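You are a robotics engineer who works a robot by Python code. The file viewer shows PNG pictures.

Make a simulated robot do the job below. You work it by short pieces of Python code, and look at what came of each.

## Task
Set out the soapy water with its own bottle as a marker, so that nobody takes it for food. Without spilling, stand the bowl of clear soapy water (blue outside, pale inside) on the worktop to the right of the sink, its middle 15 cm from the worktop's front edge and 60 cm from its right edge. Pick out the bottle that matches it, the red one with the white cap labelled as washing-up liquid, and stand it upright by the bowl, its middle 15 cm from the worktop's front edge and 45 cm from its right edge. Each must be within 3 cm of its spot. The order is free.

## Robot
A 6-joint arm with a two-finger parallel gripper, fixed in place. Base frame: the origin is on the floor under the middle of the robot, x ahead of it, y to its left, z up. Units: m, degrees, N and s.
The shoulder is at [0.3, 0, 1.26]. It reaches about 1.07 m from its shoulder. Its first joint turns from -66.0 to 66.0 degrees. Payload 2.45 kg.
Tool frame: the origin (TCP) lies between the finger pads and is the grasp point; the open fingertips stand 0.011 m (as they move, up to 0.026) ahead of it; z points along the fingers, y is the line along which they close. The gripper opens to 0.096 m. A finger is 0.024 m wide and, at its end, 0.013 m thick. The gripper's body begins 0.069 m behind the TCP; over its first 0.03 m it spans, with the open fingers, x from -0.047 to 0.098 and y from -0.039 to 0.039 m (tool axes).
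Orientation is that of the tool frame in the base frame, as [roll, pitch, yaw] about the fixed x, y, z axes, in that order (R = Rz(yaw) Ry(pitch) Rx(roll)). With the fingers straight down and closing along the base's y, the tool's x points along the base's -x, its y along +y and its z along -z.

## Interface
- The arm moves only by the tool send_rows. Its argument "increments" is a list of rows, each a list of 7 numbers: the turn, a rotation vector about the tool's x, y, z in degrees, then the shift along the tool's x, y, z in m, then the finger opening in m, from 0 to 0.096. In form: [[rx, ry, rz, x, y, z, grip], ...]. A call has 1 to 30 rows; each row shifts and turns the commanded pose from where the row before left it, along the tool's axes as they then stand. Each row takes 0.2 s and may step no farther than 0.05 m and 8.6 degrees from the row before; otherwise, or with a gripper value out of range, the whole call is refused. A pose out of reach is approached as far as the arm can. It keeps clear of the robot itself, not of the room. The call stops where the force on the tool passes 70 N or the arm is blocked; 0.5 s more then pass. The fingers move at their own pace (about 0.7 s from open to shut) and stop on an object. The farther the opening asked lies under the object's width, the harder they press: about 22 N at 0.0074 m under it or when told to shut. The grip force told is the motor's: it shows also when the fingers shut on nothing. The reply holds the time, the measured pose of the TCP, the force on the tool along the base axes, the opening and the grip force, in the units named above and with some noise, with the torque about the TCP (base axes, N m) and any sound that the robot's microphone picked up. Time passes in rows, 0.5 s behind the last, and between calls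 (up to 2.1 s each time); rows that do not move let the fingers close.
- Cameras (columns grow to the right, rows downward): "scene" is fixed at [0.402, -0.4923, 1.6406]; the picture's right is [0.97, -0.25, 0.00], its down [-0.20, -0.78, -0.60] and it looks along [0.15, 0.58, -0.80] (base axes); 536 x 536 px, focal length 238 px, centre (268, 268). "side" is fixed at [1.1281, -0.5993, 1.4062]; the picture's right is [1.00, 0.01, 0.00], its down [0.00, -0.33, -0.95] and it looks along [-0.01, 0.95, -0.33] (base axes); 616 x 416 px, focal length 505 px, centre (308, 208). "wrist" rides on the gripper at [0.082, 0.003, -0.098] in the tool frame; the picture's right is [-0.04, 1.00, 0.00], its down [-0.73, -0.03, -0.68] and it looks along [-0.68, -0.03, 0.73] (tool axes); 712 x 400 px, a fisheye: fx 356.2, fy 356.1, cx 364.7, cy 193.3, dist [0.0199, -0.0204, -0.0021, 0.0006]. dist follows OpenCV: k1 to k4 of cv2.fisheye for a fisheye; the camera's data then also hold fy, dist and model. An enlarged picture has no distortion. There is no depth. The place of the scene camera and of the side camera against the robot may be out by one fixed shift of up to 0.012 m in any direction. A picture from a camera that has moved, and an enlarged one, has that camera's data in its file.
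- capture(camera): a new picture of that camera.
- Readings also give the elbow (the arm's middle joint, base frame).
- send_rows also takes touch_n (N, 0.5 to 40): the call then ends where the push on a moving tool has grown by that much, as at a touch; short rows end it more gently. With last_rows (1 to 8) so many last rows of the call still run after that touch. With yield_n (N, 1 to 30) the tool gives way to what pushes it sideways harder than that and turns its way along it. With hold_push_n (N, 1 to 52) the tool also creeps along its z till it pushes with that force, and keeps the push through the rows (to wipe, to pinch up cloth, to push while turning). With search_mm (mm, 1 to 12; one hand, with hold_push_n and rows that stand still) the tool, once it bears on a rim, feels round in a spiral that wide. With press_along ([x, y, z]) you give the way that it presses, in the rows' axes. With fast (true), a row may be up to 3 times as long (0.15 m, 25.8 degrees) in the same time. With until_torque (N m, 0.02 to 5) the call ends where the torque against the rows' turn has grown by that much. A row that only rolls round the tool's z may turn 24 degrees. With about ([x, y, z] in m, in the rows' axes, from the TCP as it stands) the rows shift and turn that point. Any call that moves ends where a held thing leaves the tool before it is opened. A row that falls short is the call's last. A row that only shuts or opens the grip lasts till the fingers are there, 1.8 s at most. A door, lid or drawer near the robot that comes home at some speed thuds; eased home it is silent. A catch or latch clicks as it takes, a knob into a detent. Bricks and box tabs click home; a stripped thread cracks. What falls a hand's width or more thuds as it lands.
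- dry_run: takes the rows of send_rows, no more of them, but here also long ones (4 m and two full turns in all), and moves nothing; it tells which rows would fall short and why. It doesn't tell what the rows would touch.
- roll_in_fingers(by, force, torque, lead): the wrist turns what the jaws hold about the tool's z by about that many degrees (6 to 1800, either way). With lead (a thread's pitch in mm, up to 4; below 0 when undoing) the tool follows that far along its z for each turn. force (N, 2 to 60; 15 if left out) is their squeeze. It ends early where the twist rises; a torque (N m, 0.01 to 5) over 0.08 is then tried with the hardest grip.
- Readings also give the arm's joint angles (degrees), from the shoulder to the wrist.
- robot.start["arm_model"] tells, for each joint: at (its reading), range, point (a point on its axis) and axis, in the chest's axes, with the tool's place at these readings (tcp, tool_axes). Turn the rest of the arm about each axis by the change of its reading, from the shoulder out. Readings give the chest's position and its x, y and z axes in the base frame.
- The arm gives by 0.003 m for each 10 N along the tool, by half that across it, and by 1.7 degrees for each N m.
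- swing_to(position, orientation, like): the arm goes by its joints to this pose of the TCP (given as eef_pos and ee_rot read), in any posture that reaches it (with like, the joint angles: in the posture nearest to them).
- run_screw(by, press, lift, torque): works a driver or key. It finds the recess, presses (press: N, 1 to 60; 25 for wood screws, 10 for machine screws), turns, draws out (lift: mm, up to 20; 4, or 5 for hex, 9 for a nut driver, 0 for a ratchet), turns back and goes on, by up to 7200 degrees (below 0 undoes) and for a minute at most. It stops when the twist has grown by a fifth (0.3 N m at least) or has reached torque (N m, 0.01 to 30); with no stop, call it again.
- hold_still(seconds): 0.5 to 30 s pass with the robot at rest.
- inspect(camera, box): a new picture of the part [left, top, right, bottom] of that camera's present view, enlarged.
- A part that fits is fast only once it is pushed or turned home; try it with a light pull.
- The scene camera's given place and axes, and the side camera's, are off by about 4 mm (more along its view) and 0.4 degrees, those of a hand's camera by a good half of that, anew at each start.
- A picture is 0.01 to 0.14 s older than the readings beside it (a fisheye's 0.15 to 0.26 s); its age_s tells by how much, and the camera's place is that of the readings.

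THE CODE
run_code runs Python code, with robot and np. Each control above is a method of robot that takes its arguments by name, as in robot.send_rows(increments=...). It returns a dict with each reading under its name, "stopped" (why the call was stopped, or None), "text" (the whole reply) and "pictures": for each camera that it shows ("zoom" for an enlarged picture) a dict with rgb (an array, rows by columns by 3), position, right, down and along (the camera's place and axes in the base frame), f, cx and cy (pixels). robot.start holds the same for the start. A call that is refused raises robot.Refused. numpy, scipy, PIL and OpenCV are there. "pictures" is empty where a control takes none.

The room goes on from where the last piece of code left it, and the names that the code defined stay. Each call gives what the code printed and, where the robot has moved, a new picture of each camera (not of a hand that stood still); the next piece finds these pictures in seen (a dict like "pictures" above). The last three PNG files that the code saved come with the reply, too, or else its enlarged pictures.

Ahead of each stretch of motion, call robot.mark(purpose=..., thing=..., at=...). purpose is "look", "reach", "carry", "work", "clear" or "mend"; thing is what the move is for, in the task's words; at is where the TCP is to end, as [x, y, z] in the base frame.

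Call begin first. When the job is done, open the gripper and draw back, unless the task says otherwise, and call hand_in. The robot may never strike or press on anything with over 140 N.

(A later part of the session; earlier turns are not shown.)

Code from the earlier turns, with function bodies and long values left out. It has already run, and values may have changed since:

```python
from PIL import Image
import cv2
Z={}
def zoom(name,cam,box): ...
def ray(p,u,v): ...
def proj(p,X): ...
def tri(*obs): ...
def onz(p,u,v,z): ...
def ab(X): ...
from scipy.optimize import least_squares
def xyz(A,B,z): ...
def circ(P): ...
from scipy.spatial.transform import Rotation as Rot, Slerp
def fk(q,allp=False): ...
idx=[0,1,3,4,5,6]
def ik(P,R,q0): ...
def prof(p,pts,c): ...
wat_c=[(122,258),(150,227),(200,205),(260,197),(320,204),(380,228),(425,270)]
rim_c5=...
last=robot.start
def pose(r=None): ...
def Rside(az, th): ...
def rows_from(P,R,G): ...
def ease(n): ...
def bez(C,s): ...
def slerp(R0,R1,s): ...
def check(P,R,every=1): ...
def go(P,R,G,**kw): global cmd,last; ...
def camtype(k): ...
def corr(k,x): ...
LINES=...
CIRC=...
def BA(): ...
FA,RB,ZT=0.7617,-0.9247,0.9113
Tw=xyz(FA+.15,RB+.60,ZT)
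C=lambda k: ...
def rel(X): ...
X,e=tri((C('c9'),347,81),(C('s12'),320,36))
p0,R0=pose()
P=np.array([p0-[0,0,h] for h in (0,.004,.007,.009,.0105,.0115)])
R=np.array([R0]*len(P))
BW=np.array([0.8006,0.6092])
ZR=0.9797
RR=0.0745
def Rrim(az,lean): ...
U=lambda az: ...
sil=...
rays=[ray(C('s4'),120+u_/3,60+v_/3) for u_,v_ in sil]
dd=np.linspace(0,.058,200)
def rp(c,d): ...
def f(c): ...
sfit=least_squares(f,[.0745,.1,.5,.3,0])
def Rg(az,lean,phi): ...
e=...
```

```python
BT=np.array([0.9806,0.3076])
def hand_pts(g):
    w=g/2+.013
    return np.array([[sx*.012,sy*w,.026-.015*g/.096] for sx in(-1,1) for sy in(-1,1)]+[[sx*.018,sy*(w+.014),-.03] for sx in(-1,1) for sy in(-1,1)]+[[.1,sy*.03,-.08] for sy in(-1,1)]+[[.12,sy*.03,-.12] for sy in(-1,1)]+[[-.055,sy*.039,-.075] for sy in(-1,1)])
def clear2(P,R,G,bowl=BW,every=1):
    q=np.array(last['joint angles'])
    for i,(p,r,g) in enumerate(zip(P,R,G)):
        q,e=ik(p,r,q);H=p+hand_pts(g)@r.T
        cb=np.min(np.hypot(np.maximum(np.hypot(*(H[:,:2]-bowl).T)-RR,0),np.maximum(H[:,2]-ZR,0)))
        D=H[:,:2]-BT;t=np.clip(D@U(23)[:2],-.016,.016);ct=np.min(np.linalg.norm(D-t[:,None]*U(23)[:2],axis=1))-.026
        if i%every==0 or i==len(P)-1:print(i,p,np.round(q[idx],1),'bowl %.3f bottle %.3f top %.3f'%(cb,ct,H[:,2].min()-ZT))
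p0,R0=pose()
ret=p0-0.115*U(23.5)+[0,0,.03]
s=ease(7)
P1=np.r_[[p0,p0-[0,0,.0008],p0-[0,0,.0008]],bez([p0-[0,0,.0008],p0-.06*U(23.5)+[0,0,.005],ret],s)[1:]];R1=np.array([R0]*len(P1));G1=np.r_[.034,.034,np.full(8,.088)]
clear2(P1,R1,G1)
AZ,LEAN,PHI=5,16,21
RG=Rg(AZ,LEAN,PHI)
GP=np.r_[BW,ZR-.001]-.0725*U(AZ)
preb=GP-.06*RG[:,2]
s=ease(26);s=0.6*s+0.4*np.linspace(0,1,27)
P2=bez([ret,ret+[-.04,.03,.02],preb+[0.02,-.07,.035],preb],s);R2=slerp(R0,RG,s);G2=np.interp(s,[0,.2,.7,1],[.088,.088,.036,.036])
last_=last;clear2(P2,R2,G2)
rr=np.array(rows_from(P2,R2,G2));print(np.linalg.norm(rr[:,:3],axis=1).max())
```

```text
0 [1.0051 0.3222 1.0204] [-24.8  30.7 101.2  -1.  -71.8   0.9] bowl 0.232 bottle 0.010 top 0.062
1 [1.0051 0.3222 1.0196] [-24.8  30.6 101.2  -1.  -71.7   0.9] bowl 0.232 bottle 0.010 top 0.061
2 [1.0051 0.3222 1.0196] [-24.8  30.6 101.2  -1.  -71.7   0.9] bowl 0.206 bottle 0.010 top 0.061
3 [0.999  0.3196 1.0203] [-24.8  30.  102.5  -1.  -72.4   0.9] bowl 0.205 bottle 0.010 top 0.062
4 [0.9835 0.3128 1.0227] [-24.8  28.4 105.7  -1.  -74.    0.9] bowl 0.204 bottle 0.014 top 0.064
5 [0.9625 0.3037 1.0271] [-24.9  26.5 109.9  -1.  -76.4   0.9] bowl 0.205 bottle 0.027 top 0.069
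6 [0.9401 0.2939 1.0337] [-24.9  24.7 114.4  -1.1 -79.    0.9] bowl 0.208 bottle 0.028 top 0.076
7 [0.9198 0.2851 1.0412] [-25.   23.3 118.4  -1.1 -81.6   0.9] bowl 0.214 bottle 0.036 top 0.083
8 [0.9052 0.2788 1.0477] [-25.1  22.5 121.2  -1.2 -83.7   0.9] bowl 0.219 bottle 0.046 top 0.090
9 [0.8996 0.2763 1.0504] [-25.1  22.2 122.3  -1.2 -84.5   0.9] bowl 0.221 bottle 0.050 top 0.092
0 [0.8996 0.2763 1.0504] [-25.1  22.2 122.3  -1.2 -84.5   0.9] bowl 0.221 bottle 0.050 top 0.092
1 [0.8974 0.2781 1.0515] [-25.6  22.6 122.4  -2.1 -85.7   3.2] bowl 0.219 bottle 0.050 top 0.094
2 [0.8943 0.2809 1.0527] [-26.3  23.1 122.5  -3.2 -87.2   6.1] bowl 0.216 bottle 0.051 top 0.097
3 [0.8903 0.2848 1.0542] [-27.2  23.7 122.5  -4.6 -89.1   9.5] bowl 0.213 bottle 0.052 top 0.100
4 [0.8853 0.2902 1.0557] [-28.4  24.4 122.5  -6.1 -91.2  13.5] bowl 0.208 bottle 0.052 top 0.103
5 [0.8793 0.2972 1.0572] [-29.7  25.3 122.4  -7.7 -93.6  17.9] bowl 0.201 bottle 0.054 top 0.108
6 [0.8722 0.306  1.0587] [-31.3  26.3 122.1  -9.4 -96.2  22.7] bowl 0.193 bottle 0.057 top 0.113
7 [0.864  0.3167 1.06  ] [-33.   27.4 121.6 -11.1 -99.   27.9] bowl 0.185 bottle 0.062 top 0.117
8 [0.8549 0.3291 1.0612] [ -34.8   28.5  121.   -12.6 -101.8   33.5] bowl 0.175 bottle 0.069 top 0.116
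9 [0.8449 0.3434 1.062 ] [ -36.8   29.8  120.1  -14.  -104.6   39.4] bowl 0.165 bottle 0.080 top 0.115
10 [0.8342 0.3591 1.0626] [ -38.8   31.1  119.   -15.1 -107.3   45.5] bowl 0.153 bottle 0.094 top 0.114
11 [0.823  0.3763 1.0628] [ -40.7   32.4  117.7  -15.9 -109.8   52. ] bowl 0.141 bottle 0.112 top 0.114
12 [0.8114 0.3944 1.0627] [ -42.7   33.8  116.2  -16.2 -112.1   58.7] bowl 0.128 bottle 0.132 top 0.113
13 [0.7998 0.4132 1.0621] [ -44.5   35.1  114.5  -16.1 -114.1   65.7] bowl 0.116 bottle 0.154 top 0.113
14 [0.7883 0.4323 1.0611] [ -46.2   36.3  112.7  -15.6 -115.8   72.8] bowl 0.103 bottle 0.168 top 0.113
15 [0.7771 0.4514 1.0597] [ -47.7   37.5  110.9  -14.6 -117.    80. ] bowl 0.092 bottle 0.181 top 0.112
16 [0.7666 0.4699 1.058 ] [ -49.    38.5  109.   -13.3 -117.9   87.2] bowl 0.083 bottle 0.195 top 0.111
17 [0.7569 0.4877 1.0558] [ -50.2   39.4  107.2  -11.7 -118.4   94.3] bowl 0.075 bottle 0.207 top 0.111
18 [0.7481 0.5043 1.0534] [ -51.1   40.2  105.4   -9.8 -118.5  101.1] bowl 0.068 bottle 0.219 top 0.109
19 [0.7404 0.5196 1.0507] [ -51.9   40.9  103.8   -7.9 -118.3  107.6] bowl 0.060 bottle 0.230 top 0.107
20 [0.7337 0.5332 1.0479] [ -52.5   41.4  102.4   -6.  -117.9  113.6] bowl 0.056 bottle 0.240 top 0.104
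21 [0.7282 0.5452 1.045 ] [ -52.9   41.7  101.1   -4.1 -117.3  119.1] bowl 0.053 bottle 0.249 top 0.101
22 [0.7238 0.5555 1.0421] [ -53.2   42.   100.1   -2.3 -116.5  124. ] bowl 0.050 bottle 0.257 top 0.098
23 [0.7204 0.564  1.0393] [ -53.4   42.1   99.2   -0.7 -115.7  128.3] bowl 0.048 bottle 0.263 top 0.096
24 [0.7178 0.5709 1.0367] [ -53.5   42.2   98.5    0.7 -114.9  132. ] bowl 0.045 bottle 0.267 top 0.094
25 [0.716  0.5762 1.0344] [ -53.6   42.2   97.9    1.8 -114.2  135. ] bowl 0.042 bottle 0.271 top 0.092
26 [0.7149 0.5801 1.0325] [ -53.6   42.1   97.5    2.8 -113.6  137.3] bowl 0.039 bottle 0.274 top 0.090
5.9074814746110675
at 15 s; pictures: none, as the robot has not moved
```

```python
robot.mark(purpose='clear',thing='red bottle of washing-up liquid',at=[float(x) for x in ret])
go(P1,R1,G1)
p0,R0=pose()
qa,_=ik(p0,R0,last['joint angles']);qb,_=ik(preb,RG,[-53,42,0,97,3,-113,137])
s=ease(21);s=0.6*s+0.4*np.linspace(0,1,22)
F=[fk(qa+(qb-qa)*t) for t in s];P2=np.array([f[0] for f in F]);R2=np.array([Rot.from_matrix(f[1]).as_matrix() for f in F]);G2=np.interp(s,[0,.2,.7,1],[.088,.088,.036,.036])
clear2(P2,R2,G2)
rr=np.array(rows_from(P2,R2,G2));print(np.linalg.norm(rr[:,:3],axis=1).max())
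print(robot.dry_run(increments=rr.tolist())['text'])
```

```text
t: 18.0
eef_pos: [0.8998, 0.2751, 1.05]
ee_rot: [179.8, 60.1, -156.5]
wrist_force: [-0.9, 0.0, 0.1]
ft_torque: [-0.01, 0.04, 0.04]
gripper_width: 0.0879
grasp_force: 0.1
joint angles: [-25.1, 22.2, 0.0, 122.9, -1.2, -84.9, 0.8]
elbow: [0.4847, 0.0858, 0.8633]
joints allow a turn about the tool's z of: [170.0, -170.0]
chest position: [0.3023, 0.0007, 1.2584]
chest axes: [[1.0, 0.0, -0.0018], [0.0, 1.0, -0.0004], [0.0018, 0.0004, 1.0]]
aim [0.8996 0.2763 1.0504] [ 179.8   60.1 -156.5]
0 [0.8998 0.2751 1.05  ] [-24.9  22.1 122.4  -1.  -84.4   0.8] bowl 0.222 bottle 0.051 top 0.092
1 [0.8985 0.2833 1.0485] [-25.6  22.6 121.8  -1.  -85.1   3.9] bowl 0.215 bottle 0.045 top 0.091
2 [0.8965 0.294  1.0467] [-26.5  23.2 121.1  -0.8 -86.    8.1] bowl 0.204 bottle 0.037 top 0.090
3 [0.8937 0.307  1.0445] [-27.5  23.9 120.1  -0.7 -87.1  13.1] bowl 0.192 bottle 0.030 top 0.089
4 [0.89   0.3221 1.0422] [-28.7  24.8 119.1  -0.5 -88.3  19. ] bowl 0.178 bottle 0.025 top 0.090
5 [0.8853 0.3387 1.0397] [-30.1  25.8 117.9  -0.4 -89.7  25.5] bowl 0.163 bottle 0.026 top 0.092
6 [0.8793 0.3567 1.0373] [-31.6  26.8 116.6  -0.2 -91.2  32.6] bowl 0.148 bottle 0.035 top 0.087
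7 [0.8722 0.3756 1.035 ] [-33.2  27.9 115.2   0.  -92.8  40.2] bowl 0.134 bottle 0.052 top 0.082
8 [0.8638 0.3952 1.0329] [-34.9  29.1 113.7   0.3 -94.5  48.2] bowl 0.119 bottle 0.075 top 0.078
9 [0.8542 0.415  1.0311] [-36.6  30.3 112.2   0.5 -96.3  56.4] bowl 0.104 bottle 0.092 top 0.076
10 [0.8434 0.4348 1.0296] [-38.4  31.5 110.7   0.7 -98.1  64.8] bowl 0.090 bottle 0.109 top 0.076
11 [0.8316 0.4541 1.0285] [-40.1  32.8 109.2   1.  -99.9  73.3] bowl 0.076 bottle 0.129 top 0.076
12 [0.8189 0.4728 1.0277] [ -41.9   34.   107.6    1.2 -101.7   81.7] bowl 0.063 bottle 0.150 top 0.078
13 [0.8057 0.4906 1.0274] [ -43.6   35.2  106.1    1.4 -103.4   89.9] bowl 0.048 bottle 0.165 top 0.080
14 [0.7921 0.5072 1.0274] [ -45.3   36.4  104.7    1.7 -105.1   97.9] bowl 0.032 bottle 0.181 top 0.080
15 [0.7785 0.5225 1.0277] [ -46.9   37.5  103.3    1.9 -106.8  105.4] bowl 0.024 bottle 0.197 top 0.081
16 [0.7651 0.5363 1.0283] [ -48.4   38.5  102.     2.1 -108.3  112.6] bowl 0.023 bottle 0.213 top 0.082
17 [0.7524 0.5486 1.0291] [ -49.8   39.5  100.8    2.2 -109.7  119.1] bowl 0.026 bottle 0.228 top 0.084
18 [0.7407 0.5591 1.03  ] [ -51.    40.3   99.8    2.4 -110.9  124.9] bowl 0.029 bottle 0.242 top 0.085
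19 [0.7303 0.5679 1.0309] [ -52.    41.1   98.8    2.6 -112.   130. ] bowl 0.034 bottle 0.255 top 0.087
20 [0.7216 0.5749 1.0318] [ -52.9   41.7   98.1    2.7 -112.9  134.1] bowl 0.039 bottle 0.265 top 0.089
21 [0.7149 0.5801 1.0325] [ -53.6   42.1   97.5    2.8 -113.6  137.3] bowl 0.039 bottle 0.274 top 0.090
7.572533229254281
every row is in reach
at 18 s; pictures: scene, wrist, side
```

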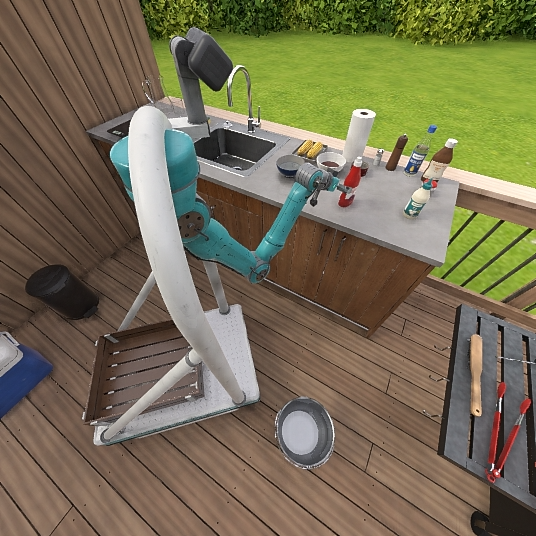

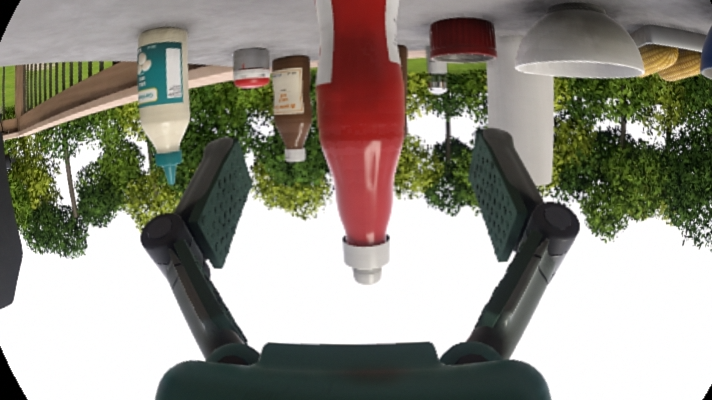

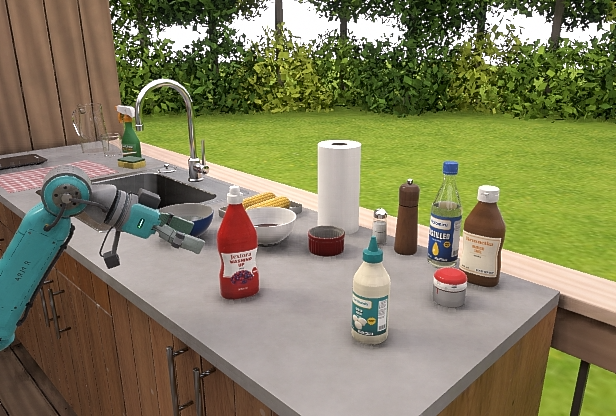

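```python
P2b=P2+np.sin(np.pi*s)[:,None]*np.array([0,0,.016])+(np.sin(np.pi*s**.6))[:,None]*(-.014*U(32))
clear2(P2b,R2,G2,every=2)
rows=rows_from(P2b,R2,G2);t=robot.dry_run(increments=rows)['text'];print(t)
if 'every row is in reach' in t:
    robot.mark(purpose='reach',thing='bowl of soapy water',at=[float(x) for x in preb])
    go(P2b,R2,G2)
```

```text
0 [0.8998 0.2751 1.05  ] [-24.9  22.1 122.4  -1.  -84.4   0.8] bowl 0.222 bottle 0.051 top 0.092
2 [0.8904 0.2902 1.0493] [-26.4  22.8 122.3  -0.8 -86.9   8. ] bowl 0.207 bottle 0.044 top 0.092
4 [0.8804 0.3161 1.0487] [-28.7  24.5 121.1  -0.5 -90.   18.9] bowl 0.183 bottle 0.036 top 0.097
6 [0.8679 0.3495 1.048 ] [-31.6  26.7 119.2  -0.2 -93.7  32.6] bowl 0.156 bottle 0.046 top 0.097
8 [0.852  0.3878 1.0471] [-35.   29.3 116.5   0.2 -97.5  48.3] bowl 0.130 bottle 0.082 top 0.093
10 [0.8326 0.428  1.0455] [ -38.5   31.9  113.3    0.6 -101.1   65. ] bowl 0.103 bottle 0.117 top 0.092
12 [0.81   0.4673 1.0431] [ -42.1   34.5  109.8    1.1 -104.4   81.8] bowl 0.078 bottle 0.152 top 0.093
14 [0.7856 0.5032 1.04  ] [ -45.5   36.9  106.3    1.6 -107.2   98. ] bowl 0.044 bottle 0.182 top 0.093
16 [0.761  0.5338 1.0369] [ -48.5   38.9  103.     2.  -109.6  112.7] bowl 0.033 bottle 0.214 top 0.091
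18 [0.7386 0.5578 1.0345] [ -51.1   40.5  100.3    2.4 -111.6  125. ] bowl 0.034 bottle 0.243 top 0.090
20 [0.721  0.5746 1.033 ] [ -52.9   41.7   98.2    2.7 -113.1  134.2] bowl 0.040 bottle 0.266 top 0.090
21 [0.7149 0.5801 1.0325] [ -53.6   42.1   97.5    2.8 -113.6  137.3] bowl 0.039 bottle 0.274 top 0.090
every row is in reach
t: 22.5
eef_pos: [0.7154, 0.5822, 1.0325]
ee_rot: [162.8, -19.9, 100.9]
wrist_force: [0.0, -0.9, 0.6]
ft_torque: [-0.03, 0.02, 0.02]
gripper_width: 0.0357
grasp_force: 0.1
joint angles: [-53.9, 42.4, 0.0, 97.4, 2.2, -113.7, 137.4]
elbow: [0.4949, 0.2659, 0.9552]
joints allow a turn about the tool's z of: [30.0, -310.0]
chest position: [0.3026, 0.0017, 1.2602]
chest axes: [[1.0, 0.0, -0.0018], [0.0, 1.0, -0.001], [0.0018, 0.001, 1.0]]
aim [0.7149 0.5801 1.0325] [162.9259 -20.1504 101.0398]
at 23 s; pictures: scene, wrist, side
```

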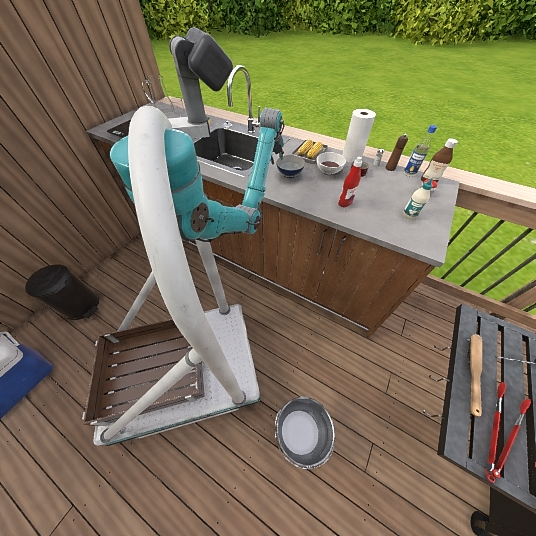

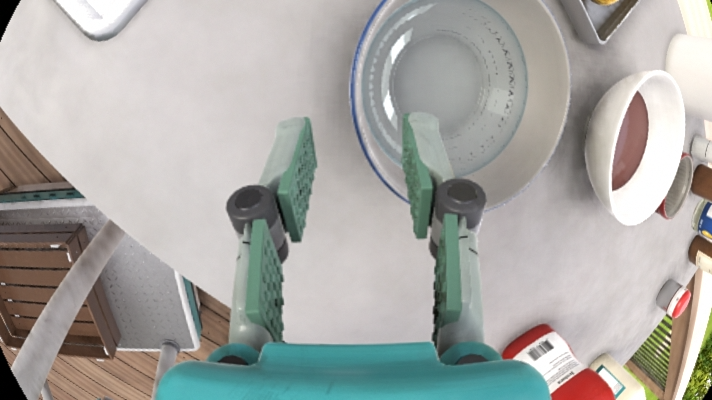

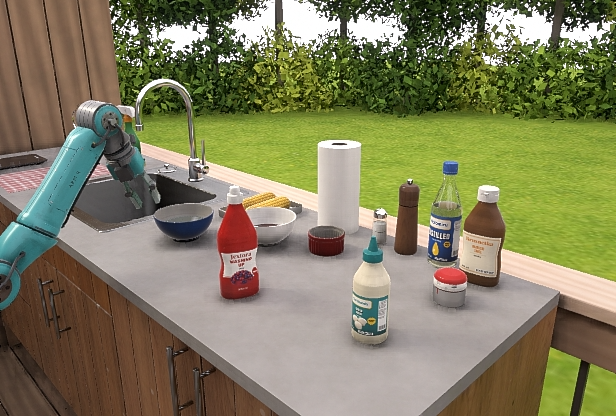

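```python
Z['wrist4']=seen['wrist'];pose4=pose()
zoom('w6','wrist',[300,0,620,260])
def overlay(k,curves,name,scale=1):
    im=cv2.resize(Z[k]['rgb'],None,fx=scale,fy=scale,interpolation=cv2.INTER_CUBIC).copy()
    for cv_,col in curves:
        for p in proj(C(k),cv_):
            cv2.circle(im,(int(round((p[0])*scale)),int(round((p[1])*scale))),1,col,-1)
    Image.fromarray(im).save(name)
def ring(c,z,r,n=60): t=np.linspace(0,2*np.pi,n,endpoint=False);return np.c_[c[0]+r*np.cos(t),c[1]+r*np.sin(t),np.full(n,z)]
edge=np.array([xyz(FA,t,ZT) for t in np.arange(RB,0.1,.01)]+[xyz(t,RB,ZT) for t in np.arange(FA,FA+.62,.02)])
overlay('w6',[(ring(BW,ZR,RR),(255,0,0)),(ring(BW,.949,.0605),(255,0,255))],'o1.png')
overlay('wrist4',[(ring(BW,ZR,RR),(255,0,0)),(edge,(255,0,0))],'o2.png',2)
```

```text
at 23 s; pictures: o1.png, o2.png
```

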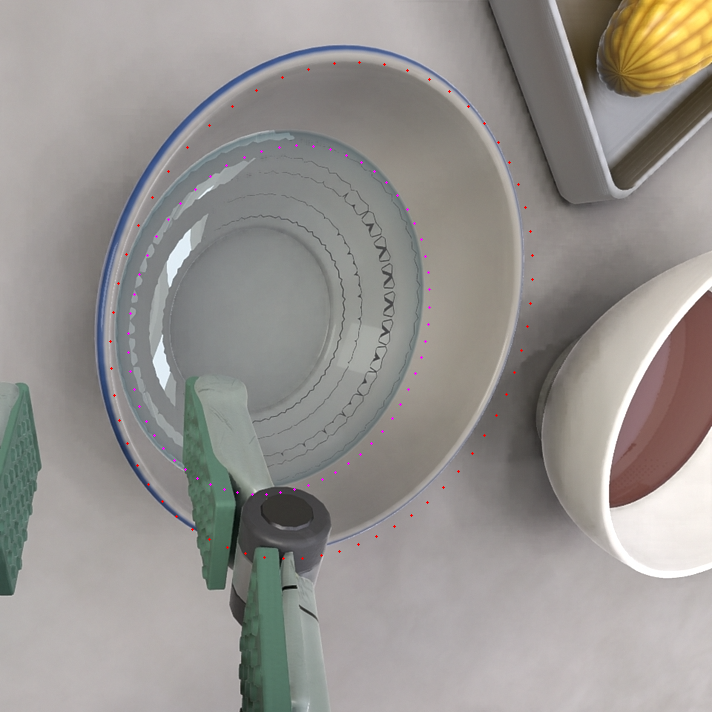

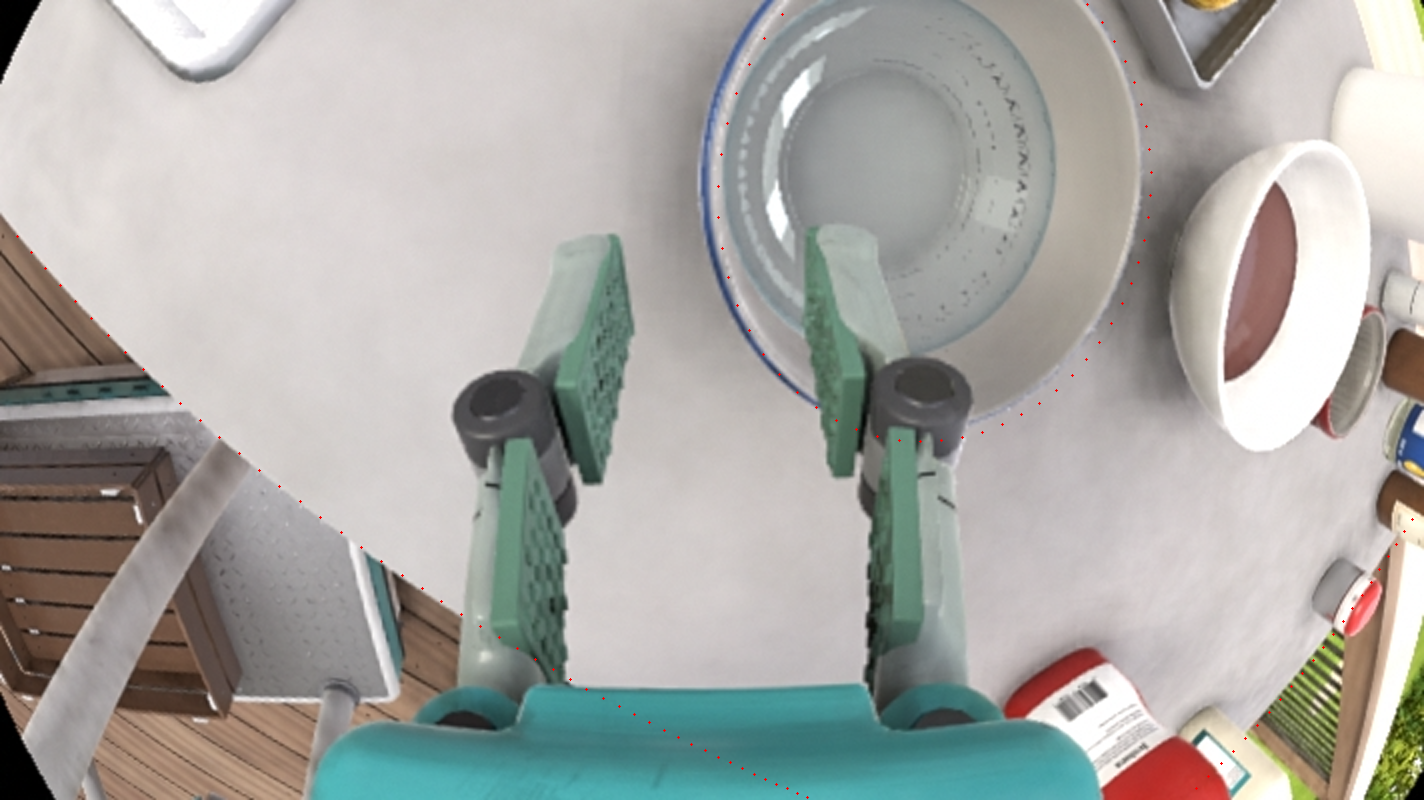

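```python
rim_w=[(95,345),(104,255),(135,180),(190,113),(260,63),(340,45),(410,62),(470,105),(510,175),(525,260),(512,350),(475,428),(420,490),(360,531),(180,522),(135,475),(105,410)]
print(circ([onz(C('w6'),*p,ZR) for p in rim_w]))
CIRC.append(('w6',rim_w,'rim'))
LINES+=[('wrist4',0,107,'f'),('wrist4',66,182,'f'),('wrist4',175,270,'f'),('wrist4',230,307,'f')]
bx=BA()
wat_w=[(117,330),(135,232),(200,158),(295,131),(370,160),(415,230),(422,300),(400,385),(350,450),(300,478)]
for z in (.946,.949,.952):print(z,circ([onz(C('w6'),*p,z) for p in wat_w]))
```

```text
(array([0.7959, 0.6125, 0.0744]), np.float64(0.0008878289765759245))
cost 10.779776615604526 159
cam [-0.0008  0.0009 -0.0025 -0.0012  0.0005 -0.0003  0.0001 -0.0081 -0.0032
  0.0011  0.0003  0.0013  0.005   0.0008  0.0029  0.0022 -0.0001 -0.0003
  0.0017 -0.0002 -0.0011]
g [ 0.9106  0.7625 -0.9239  0.001   0.7989  0.613   0.979   0.0748  0.0348
  1.2254  0.1613  0.0295]
sd [0.0014 0.0014 0.0029 0.002  0.0011 0.0011 0.0014 0.0004 0.0012 0.0015
 0.0014 0.0007]
BR [1.6295 0.325  0.9106]
redtop [1.214  0.296  1.1356]
mayotip [1.2255 0.1615 1.0964]
pepper [1.3514 0.5301 1.0882]
bbq [1.4775 0.3715 1.1153]
vin [1.4188 0.4532 1.1468]
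lab1 [1.1844 0.272  1.0127]
lab2 [1.1852 0.2722 0.9614]
0.946 (array([0.8005, 0.6131, 0.062 ]), np.float64(0.000909071850253941))
0.949 (array([0.7988, 0.6133, 0.0611]), np.float64(0.0008956883244890038))
0.952 (array([0.7971, 0.6134, 0.0602]), np.float64(0.0008823047988804622))
at 23 s; pictures: none, as the robot has not moved
```

```python
BW=np.array([0.7985,0.613]);ZR=0.979;ZT=0.9106;FA,RB=0.7627,-0.9235
GP=np.r_[BW,ZR-.001]-.0737*U(AZ)
p0,R0=pose()
s=ease(7)
P=bez([p0,GP-.02*RG[:,2],GP],s);R=slerp(R0,RG,s);G=np.interp(s,[0,.6,1],[.036,.036,.024])
robot.mark(purpose='reach',thing='bowl of soapy water',at=[float(x) for x in GP])
P=np.r_[P,[GP,GP]];R=np.r_[R,[RG,RG]];G=np.r_[G,.015,0]
go(P,R,G)
zoom('s13','side',[120,170,240,260])
zoom('w7','wrist',[300,0,620,260]);
```

```text
t: 25.3
eef_pos: [0.7252, 0.6055, 0.9797]
ee_rot: [163.0, -20.4, 100.7]
wrist_force: [1.9, 0.0, 1.0]
mean force: [0.9, -1.13, 1.46]
ft_torque: [-0.02, 0.03, -0.05]
gripper_width: 0.0115
grasp_force: 21.9
joint angles: [-54.3, 40.3, 0.0, 91.5, 2.4, -105.3, 137.9]
elbow: [0.4843, 0.2541, 0.9478]
joints allow a turn about the tool's z of: [30.0, -310.0]
chest position: [0.3025, 0.0016, 1.2602]
chest axes: [[1.0, 0.0, -0.0018], [0.0, 1.0, -0.001], [0.0018, 0.001, 1.0]]
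aim [0.7251 0.6066 0.978 ] [162.9259 -20.1504 101.0398]
at 26 s; pictures: scene, wrist, side, 049_zoom.png, 050_zoom.png
```

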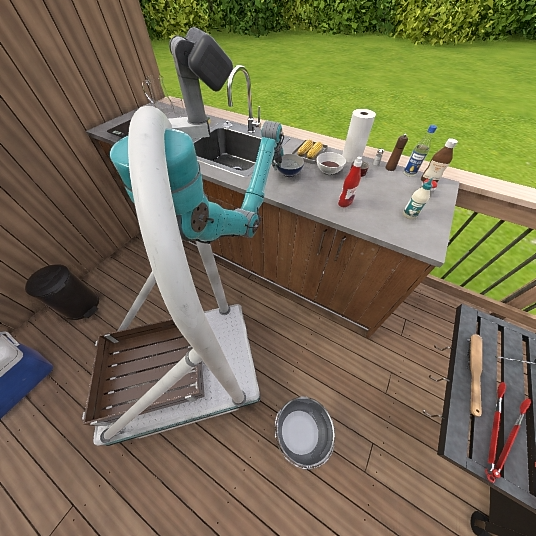

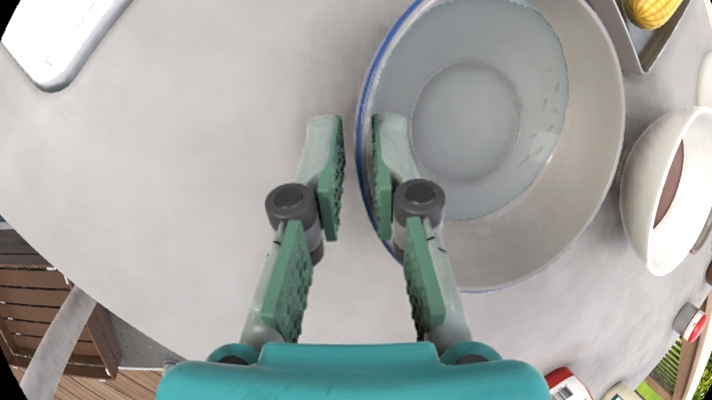

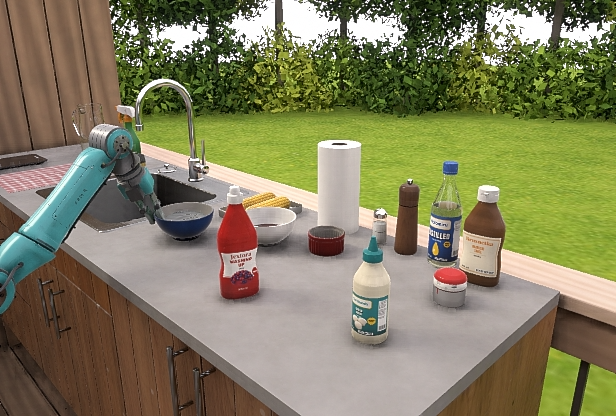

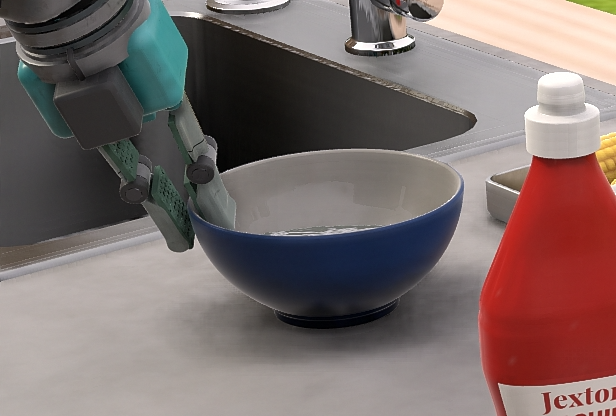

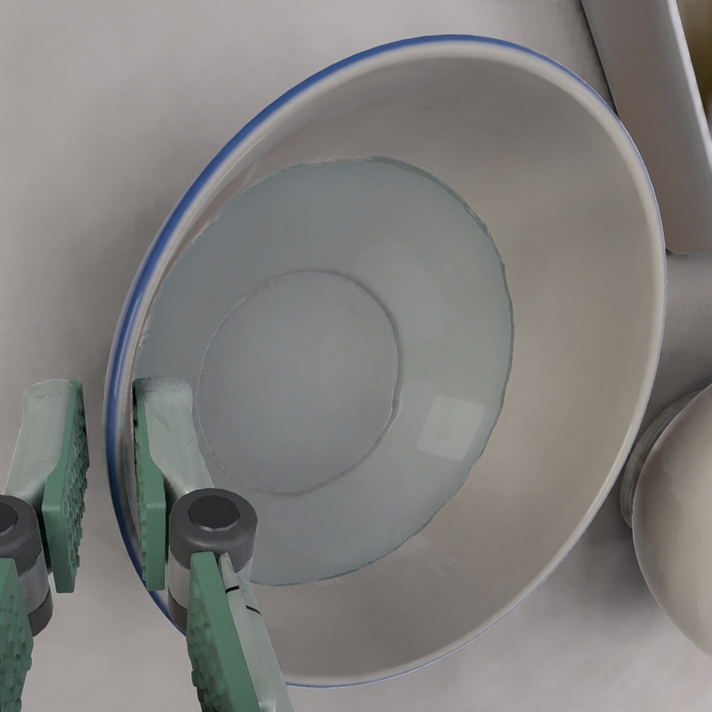

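```python
def fitrim(obs,c0):
    def f(x):
        n=np.array([x[3],x[4],1]);n/=np.linalg.norm(n);out=[]
        for k,pts in obs:
            cam=C(k)
            for p in pts:
                o,d=ray(cam,*p);Q=o+d*((x[:3]-o)@n)/(d@n);w=Q-x[:3];wn=w/np.linalg.norm(w);out.append((np.linalg.norm(w)-.0748)*abs(d@n)/np.hypot(d@n,d@wn))
        return out
    s=least_squares(f,[*c0,0,0]);print('rim centre',s.x[:3],'tilt toward x,y',np.degrees(np.arctan(s.x[3:])),'res',np.abs(s.fun).max());return s.x
w7=[(104,420),(118,320),(160,228),(225,143),(300,83),(380,45),(455,34),(540,54),(610,108),(652,190),(666,290),(650,395),(605,500),(535,590),(440,660),(330,687),(120,530)]
s13=[(188,204),(250,163),(320,151),(390,150),(440,160),(464,182),(445,206),(400,224),(330,235),(260,236),(210,225)]
fitrim([('w7',w7),('s13',s13)],[*BW,ZR])
p0,R0=pose()
s=ease(6);P=bez([p0,p0+[0,0,.02]],s);R=np.array([R0]*len(P))
Tw=xyz(FA+.15,RB+.60,ZR)
robot.mark(purpose='carry',thing='bowl of soapy water',at=[float(x) for x in Tw-.0737*U(-18)])
go(P,R,0.0)
zoom('s14','side',[120,170,240,260])
zoom('w8','wrist',[300,0,620,260]);
```

```text
rim centre [0.799  0.6215 0.9801] tilt toward x,y [-0.4533  0.0352] res 0.0016910677677019535
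t: 27.6
eef_pos: [0.7247, 0.6063, 0.9977]
ee_rot: [163.2, -20.5, 101.0]
wrist_force: [-0.1, 0.3, -6.0]
ft_torque: [-0.02, 0.39, 0.04]
gripper_width: 0.0116
grasp_force: 21.7
joint angles: [-54.2, 41.9, 0.0, 91.8, 2.9, -107.5, 137.6]
elbow: [0.4931, 0.2663, 0.9535]
joints allow a turn about the tool's z of: [30.0, -310.0]
chest position: [0.3027, 0.0019, 1.2601]
chest axes: [[1.0, 0.0, -0.0019], [0.0, 1.0, -0.0012], [0.0019, 0.0012, 1.0]]
aim [0.7252 0.6055 0.9997] [163.  -20.4 100.7]
at 28 s; pictures: scene, wrist, side, 053_zoom.png, 054_zoom.png
```

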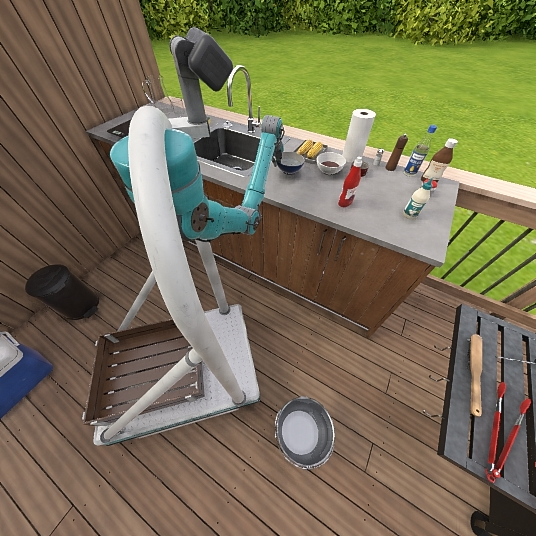

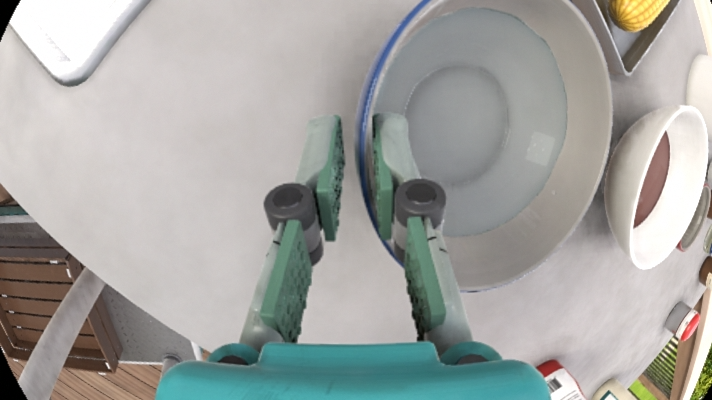

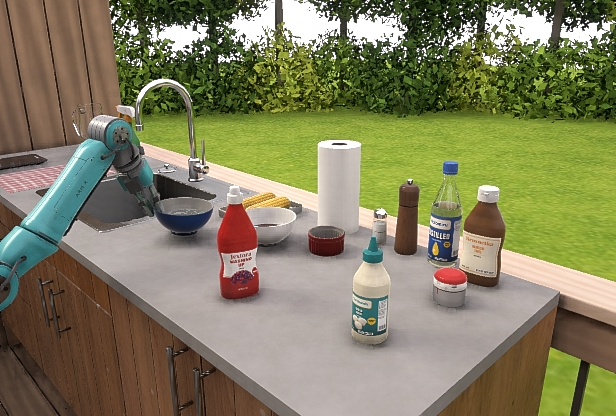

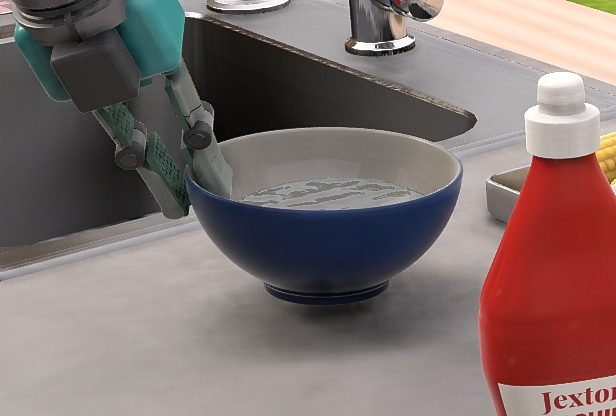

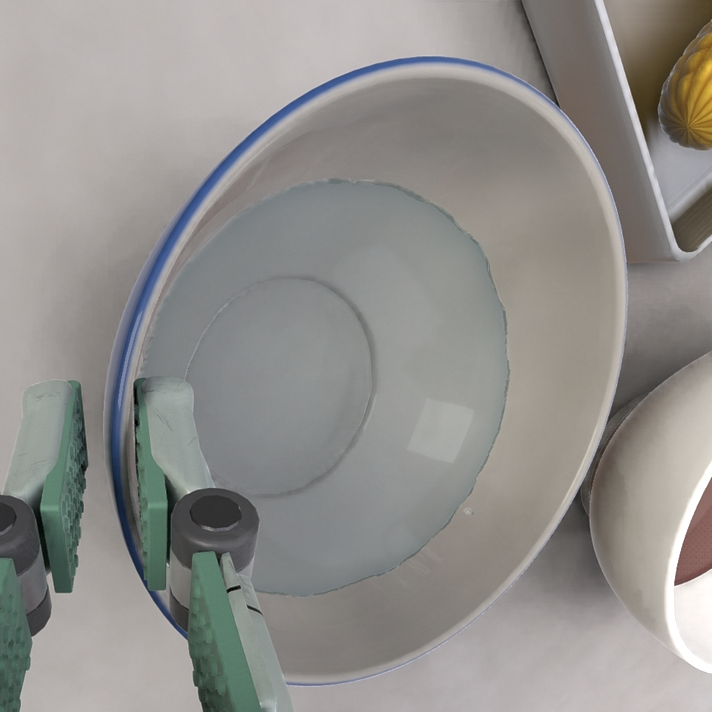

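```python
w8=[(104,430),(117,330),(155,242),(215,163),(285,105),(360,68),(430,56),(510,74),(575,125),(613,200),(627,295),(614,395),(575,500),(510,587),(420,657),(325,686),(120,530)]
s14=[(185,172),(245,135),(320,127),(390,132),(440,146),(463,167),(445,187),(400,203),(330,211),(260,207),(210,194)]
xr=fitrim([('w8',w8),('s14',s14)],[*BW,ZR])
p0,R0=pose()
n=np.array([xr[3],xr[4],1]);n/=np.linalg.norm(n)
cT=R0.T@(xr[:3]-p0);nT=R0.T@n;print(cT,nT)
lev=np.cross(n,[0,0,1]);lev=lev/np.linalg.norm(lev)*np.arccos(n[2])
N=26
t=np.linspace(0,1,N+1);s=t**3*(10-15*t+6*t*t)
c_end=Tw+[0,0,.008]
Cc=bez([xr[:3],xr[:3]+[-0.003,-.04,.02],c_end+[-.012,.02,.02],c_end],s)
sl=np.clip(t/.4,0,1);sl=sl*sl*(3-2*sl)
R=np.array([(Rot.from_euler('z',-22*si,degrees=True)*Rot.from_rotvec(lev*li)).as_matrix()@R0 for si,li in zip(s,sl)])
P=Cc-R@cT
wb=circ([onz(C('s2'),*p,ZR) for p in [(326,168),(360,146),(430,137),(490,146),(512,167),(485,188),(420,198),(355,191)]]);print('white bowl',wb)
print('gap white',(np.hypot(*(Cc[:,:2]-wb[0][:2]).T)-.0748-wb[0][2]).min())
clear2(P,R,np.full(N+1,.012),every=2)
print(robot.dry_run(increments=rows_from(P,R,np.zeros(N+1)))['text'])
```

```text
rim centre [0.7982 0.6198 0.9944] tilt toward x,y [3.4549 1.0898] res 0.0010973964810099223
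[-0.0019  0.0707  0.0243] [ 0.3562  0.3296 -0.8744]
white bowl (array([1.0113, 0.5856, 0.0739]), np.float64(0.001544916084662104))
gap white 0.046865746293844754
0 [0.7247 0.6063 0.9977] [ -54.1   41.8   91.5    2.8 -107.2  137.6] bowl 0.000 bottle 0.285 top 0.056
2 [0.7246 0.6059 0.9975] [ -54.2   41.6   91.8    2.6 -107.   137.6] bowl 0.000 bottle 0.285 top 0.056
4 [0.7244 0.6034 0.9978] [ -54.3   41.1   92.7    1.8 -106.7  137.7] bowl 0.000 bottle 0.284 top 0.056
6 [0.7249 0.5965 0.9993] [ -54.3   40.3   94.4    0.6 -106.8  138.2] bowl 0.001 bottle 0.280 top 0.057
8 [0.728  0.5823 1.0017] [ -53.8   39.2   96.9   -0.7 -107.4  138.8] bowl 0.003 bottle 0.269 top 0.060
10 [0.7357 0.559  1.0039] [ -52.5   37.8   99.9   -1.6 -108.7  139.5] bowl 0.006 bottle 0.251 top 0.062
12 [0.7482 0.5282 1.0048] [ -50.2   36.4  102.9   -2.  -110.4  139.9] bowl 0.013 bottle 0.224 top 0.063
14 [0.7636 0.4951 1.0032] [ -47.5   34.9  105.6   -2.3 -111.6  140.2] bowl 0.027 bottle 0.197 top 0.061
16 [0.7783 0.4666 0.9995] [ -45.    33.7  107.3   -2.5 -112.1  140.5] bowl 0.050 bottle 0.174 top 0.057
18 [0.7895 0.4471 0.9948] [ -43.3   32.8  108.2   -3.  -112.   141.1] bowl 0.066 bottle 0.160 top 0.053
20 [0.7963 0.4368 0.9904] [ -42.4   32.3  108.3   -3.5 -111.7  141.9] bowl 0.076 bottle 0.153 top 0.048
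22 [0.7995 0.4329 0.9873] [ -42.1   32.   108.3   -4.  -111.4  142.5] bowl 0.079 bottle 0.150 top 0.045
24 [0.8007 0.4318 0.9858] [ -42.    31.9  108.2   -4.3 -111.2  142.9] bowl 0.080 bottle 0.150 top 0.044
26 [0.8008 0.4317 0.9856] [ -42.    31.9  108.2   -4.3 -111.2  142.9] bowl 0.080 bottle 0.150 top 0.043
every row is in reach
at 29 s; pictures: scene, wrist, side
```

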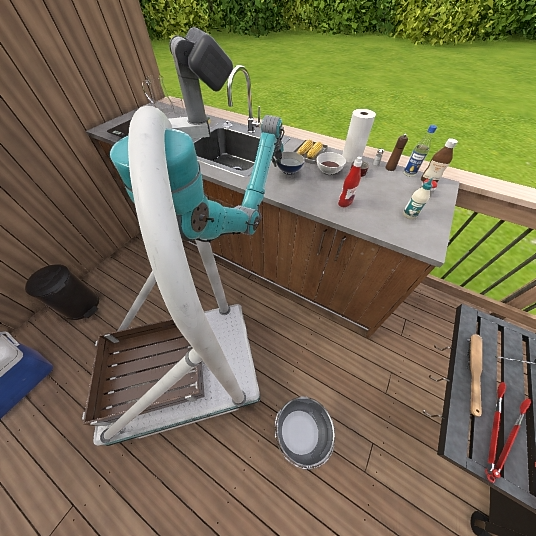

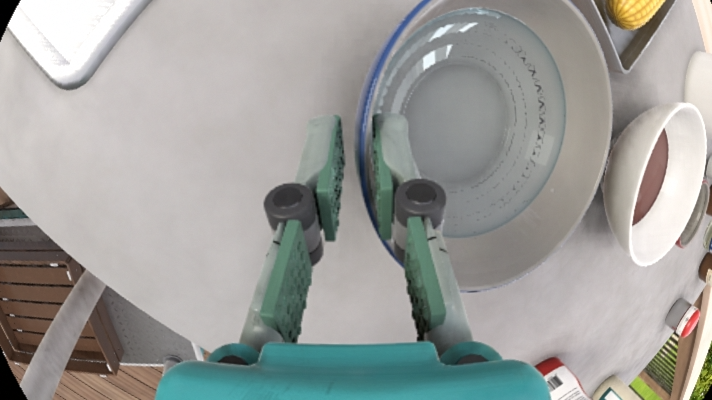

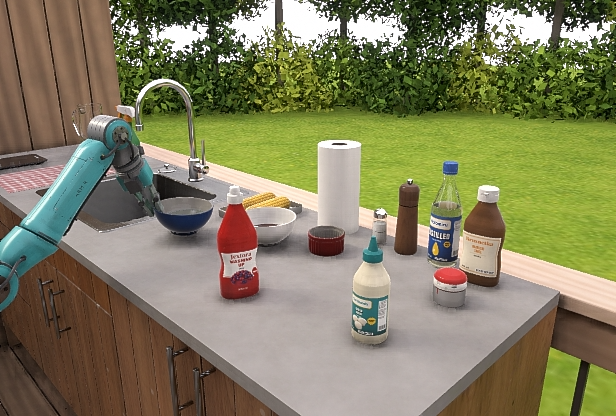

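```python
robot.mark(purpose='carry',thing='bowl of soapy water',at=[float(x) for x in P[-1]-[0,0,.008]])
go(P,R,0.0)
zoom('s15','side',[115,190,235,280])
zoom('c10','scene',[275,155,345,225])
zoom('w9','wrist',[300,0,620,260]);
```

```text
t: 34.9
eef_pos: [0.8008, 0.432, 0.986]
ee_rot: [159.4, -20.8, 80.5]
wrist_force: [-0.6, 0.7, -5.0]
ft_torque: [0.1, 0.4, 0.01]
gripper_width: 0.0126
grasp_force: 21.9
joint angles: [-42.3, 32.0, 0.0, 108.6, -4.5, -111.6, 142.9]
elbow: [0.4984, 0.1821, 0.9044]
joints allow a turn about the tool's z of: [30.0, -310.0]
chest position: [0.3027, 0.0015, 1.2601]
chest axes: [[1.0, 0.0, -0.0019], [0.0, 1.0, -0.0009], [0.0019, 0.0009, 1.0]]
aim [0.8008 0.4317 0.9856] [159.3483 -20.8667  80.3609]
at 35 s; pictures: scene, wrist, side, 059_zoom.png, 060_zoom.png, 061_zoom.png
```

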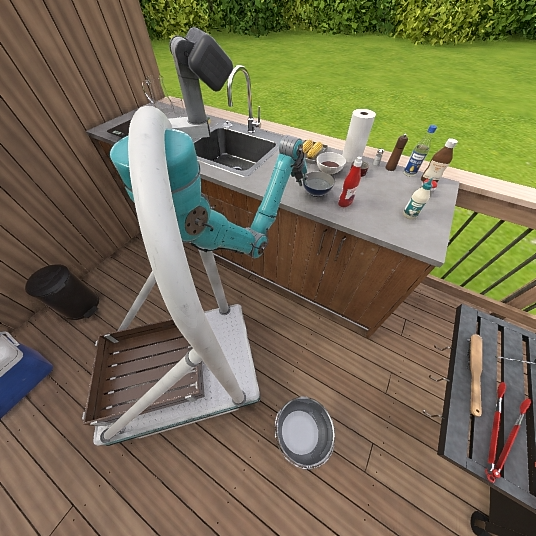

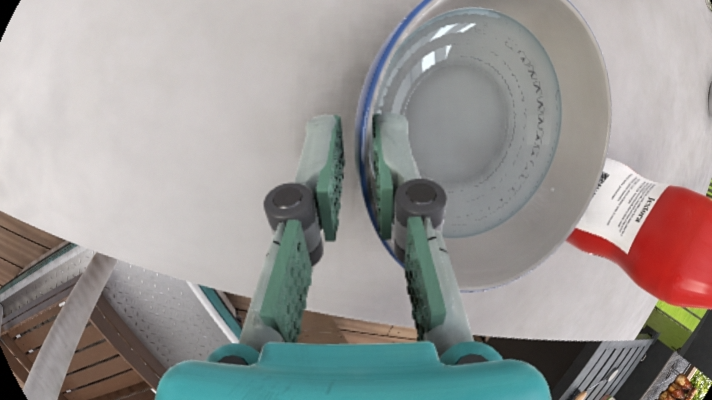

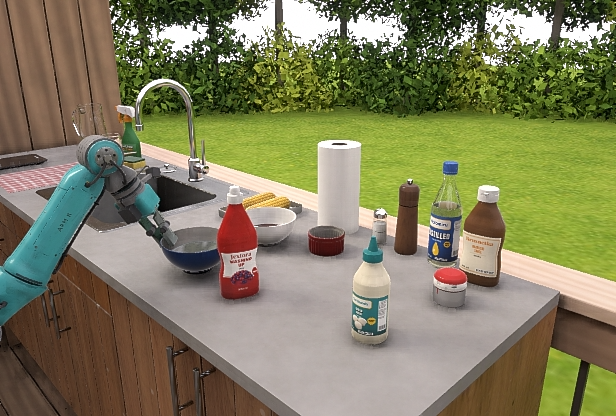

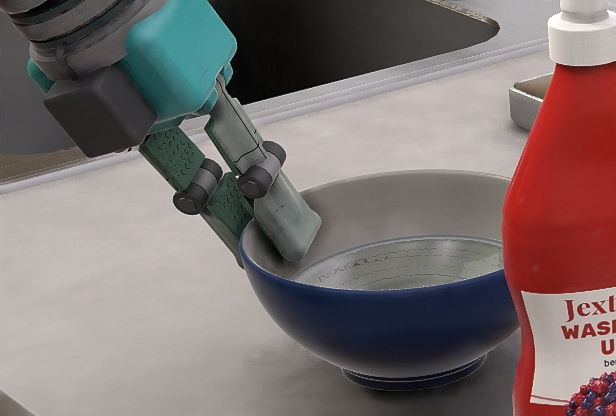

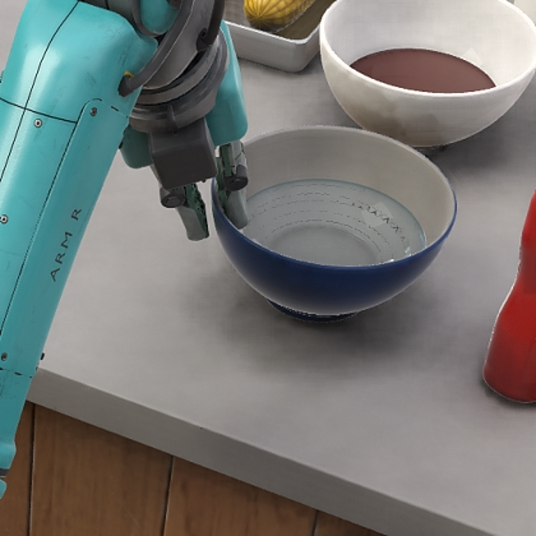

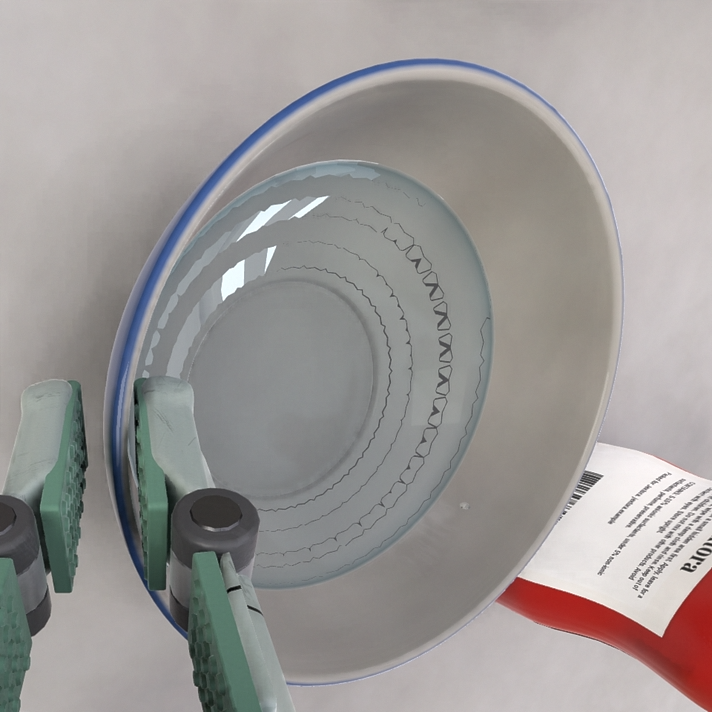

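```python
p0,R0=pose();print('centre',p0+R0@cT,rel(p0+R0@cT))
P=np.array([p0-[0,0,h] for h in (0,.002,.0045,.0065,.008,.009,.010,.011)]);R=np.array([R0]*len(P))
go(P,R,0.0,touch_n=6);
zoom('s16','side',[115,200,235,290]);
```

```text
centre [0.8741 0.4172 0.9873] [0.1504 0.6004]
t: 37.0
eef_pos: [0.8011, 0.4317, 0.978]
ee_rot: [159.0, -20.8, 80.4]
wrist_force: [0.1, -0.8, -3.6]
ft_torque: [0.1, 0.38, -0.01]
gripper_width: 0.0119
grasp_force: 22.3
joint angles: [-42.2, 31.1, 0.0, 108.4, -4.6, -110.5, 142.8]
elbow: [0.4977, 0.1796, 0.9021]
joints allow a turn about the tool's z of: [30.0, -310.0]
chest position: [0.3027, 0.0014, 1.2602]
chest axes: [[1.0, 0.0, -0.0019], [0.0, 1.0, -0.0008], [0.0019, 0.0008, 1.0]]
stopped in row 7: the force on the tool changed by as much as was asked; the commanded pose now lies on the row's line, as far along as the tool got
aim [0.8008 0.432  0.975 ] [159.4 -20.8  80.5]
at 37 s; pictures: scene, wrist, side, 064_zoom.png
```

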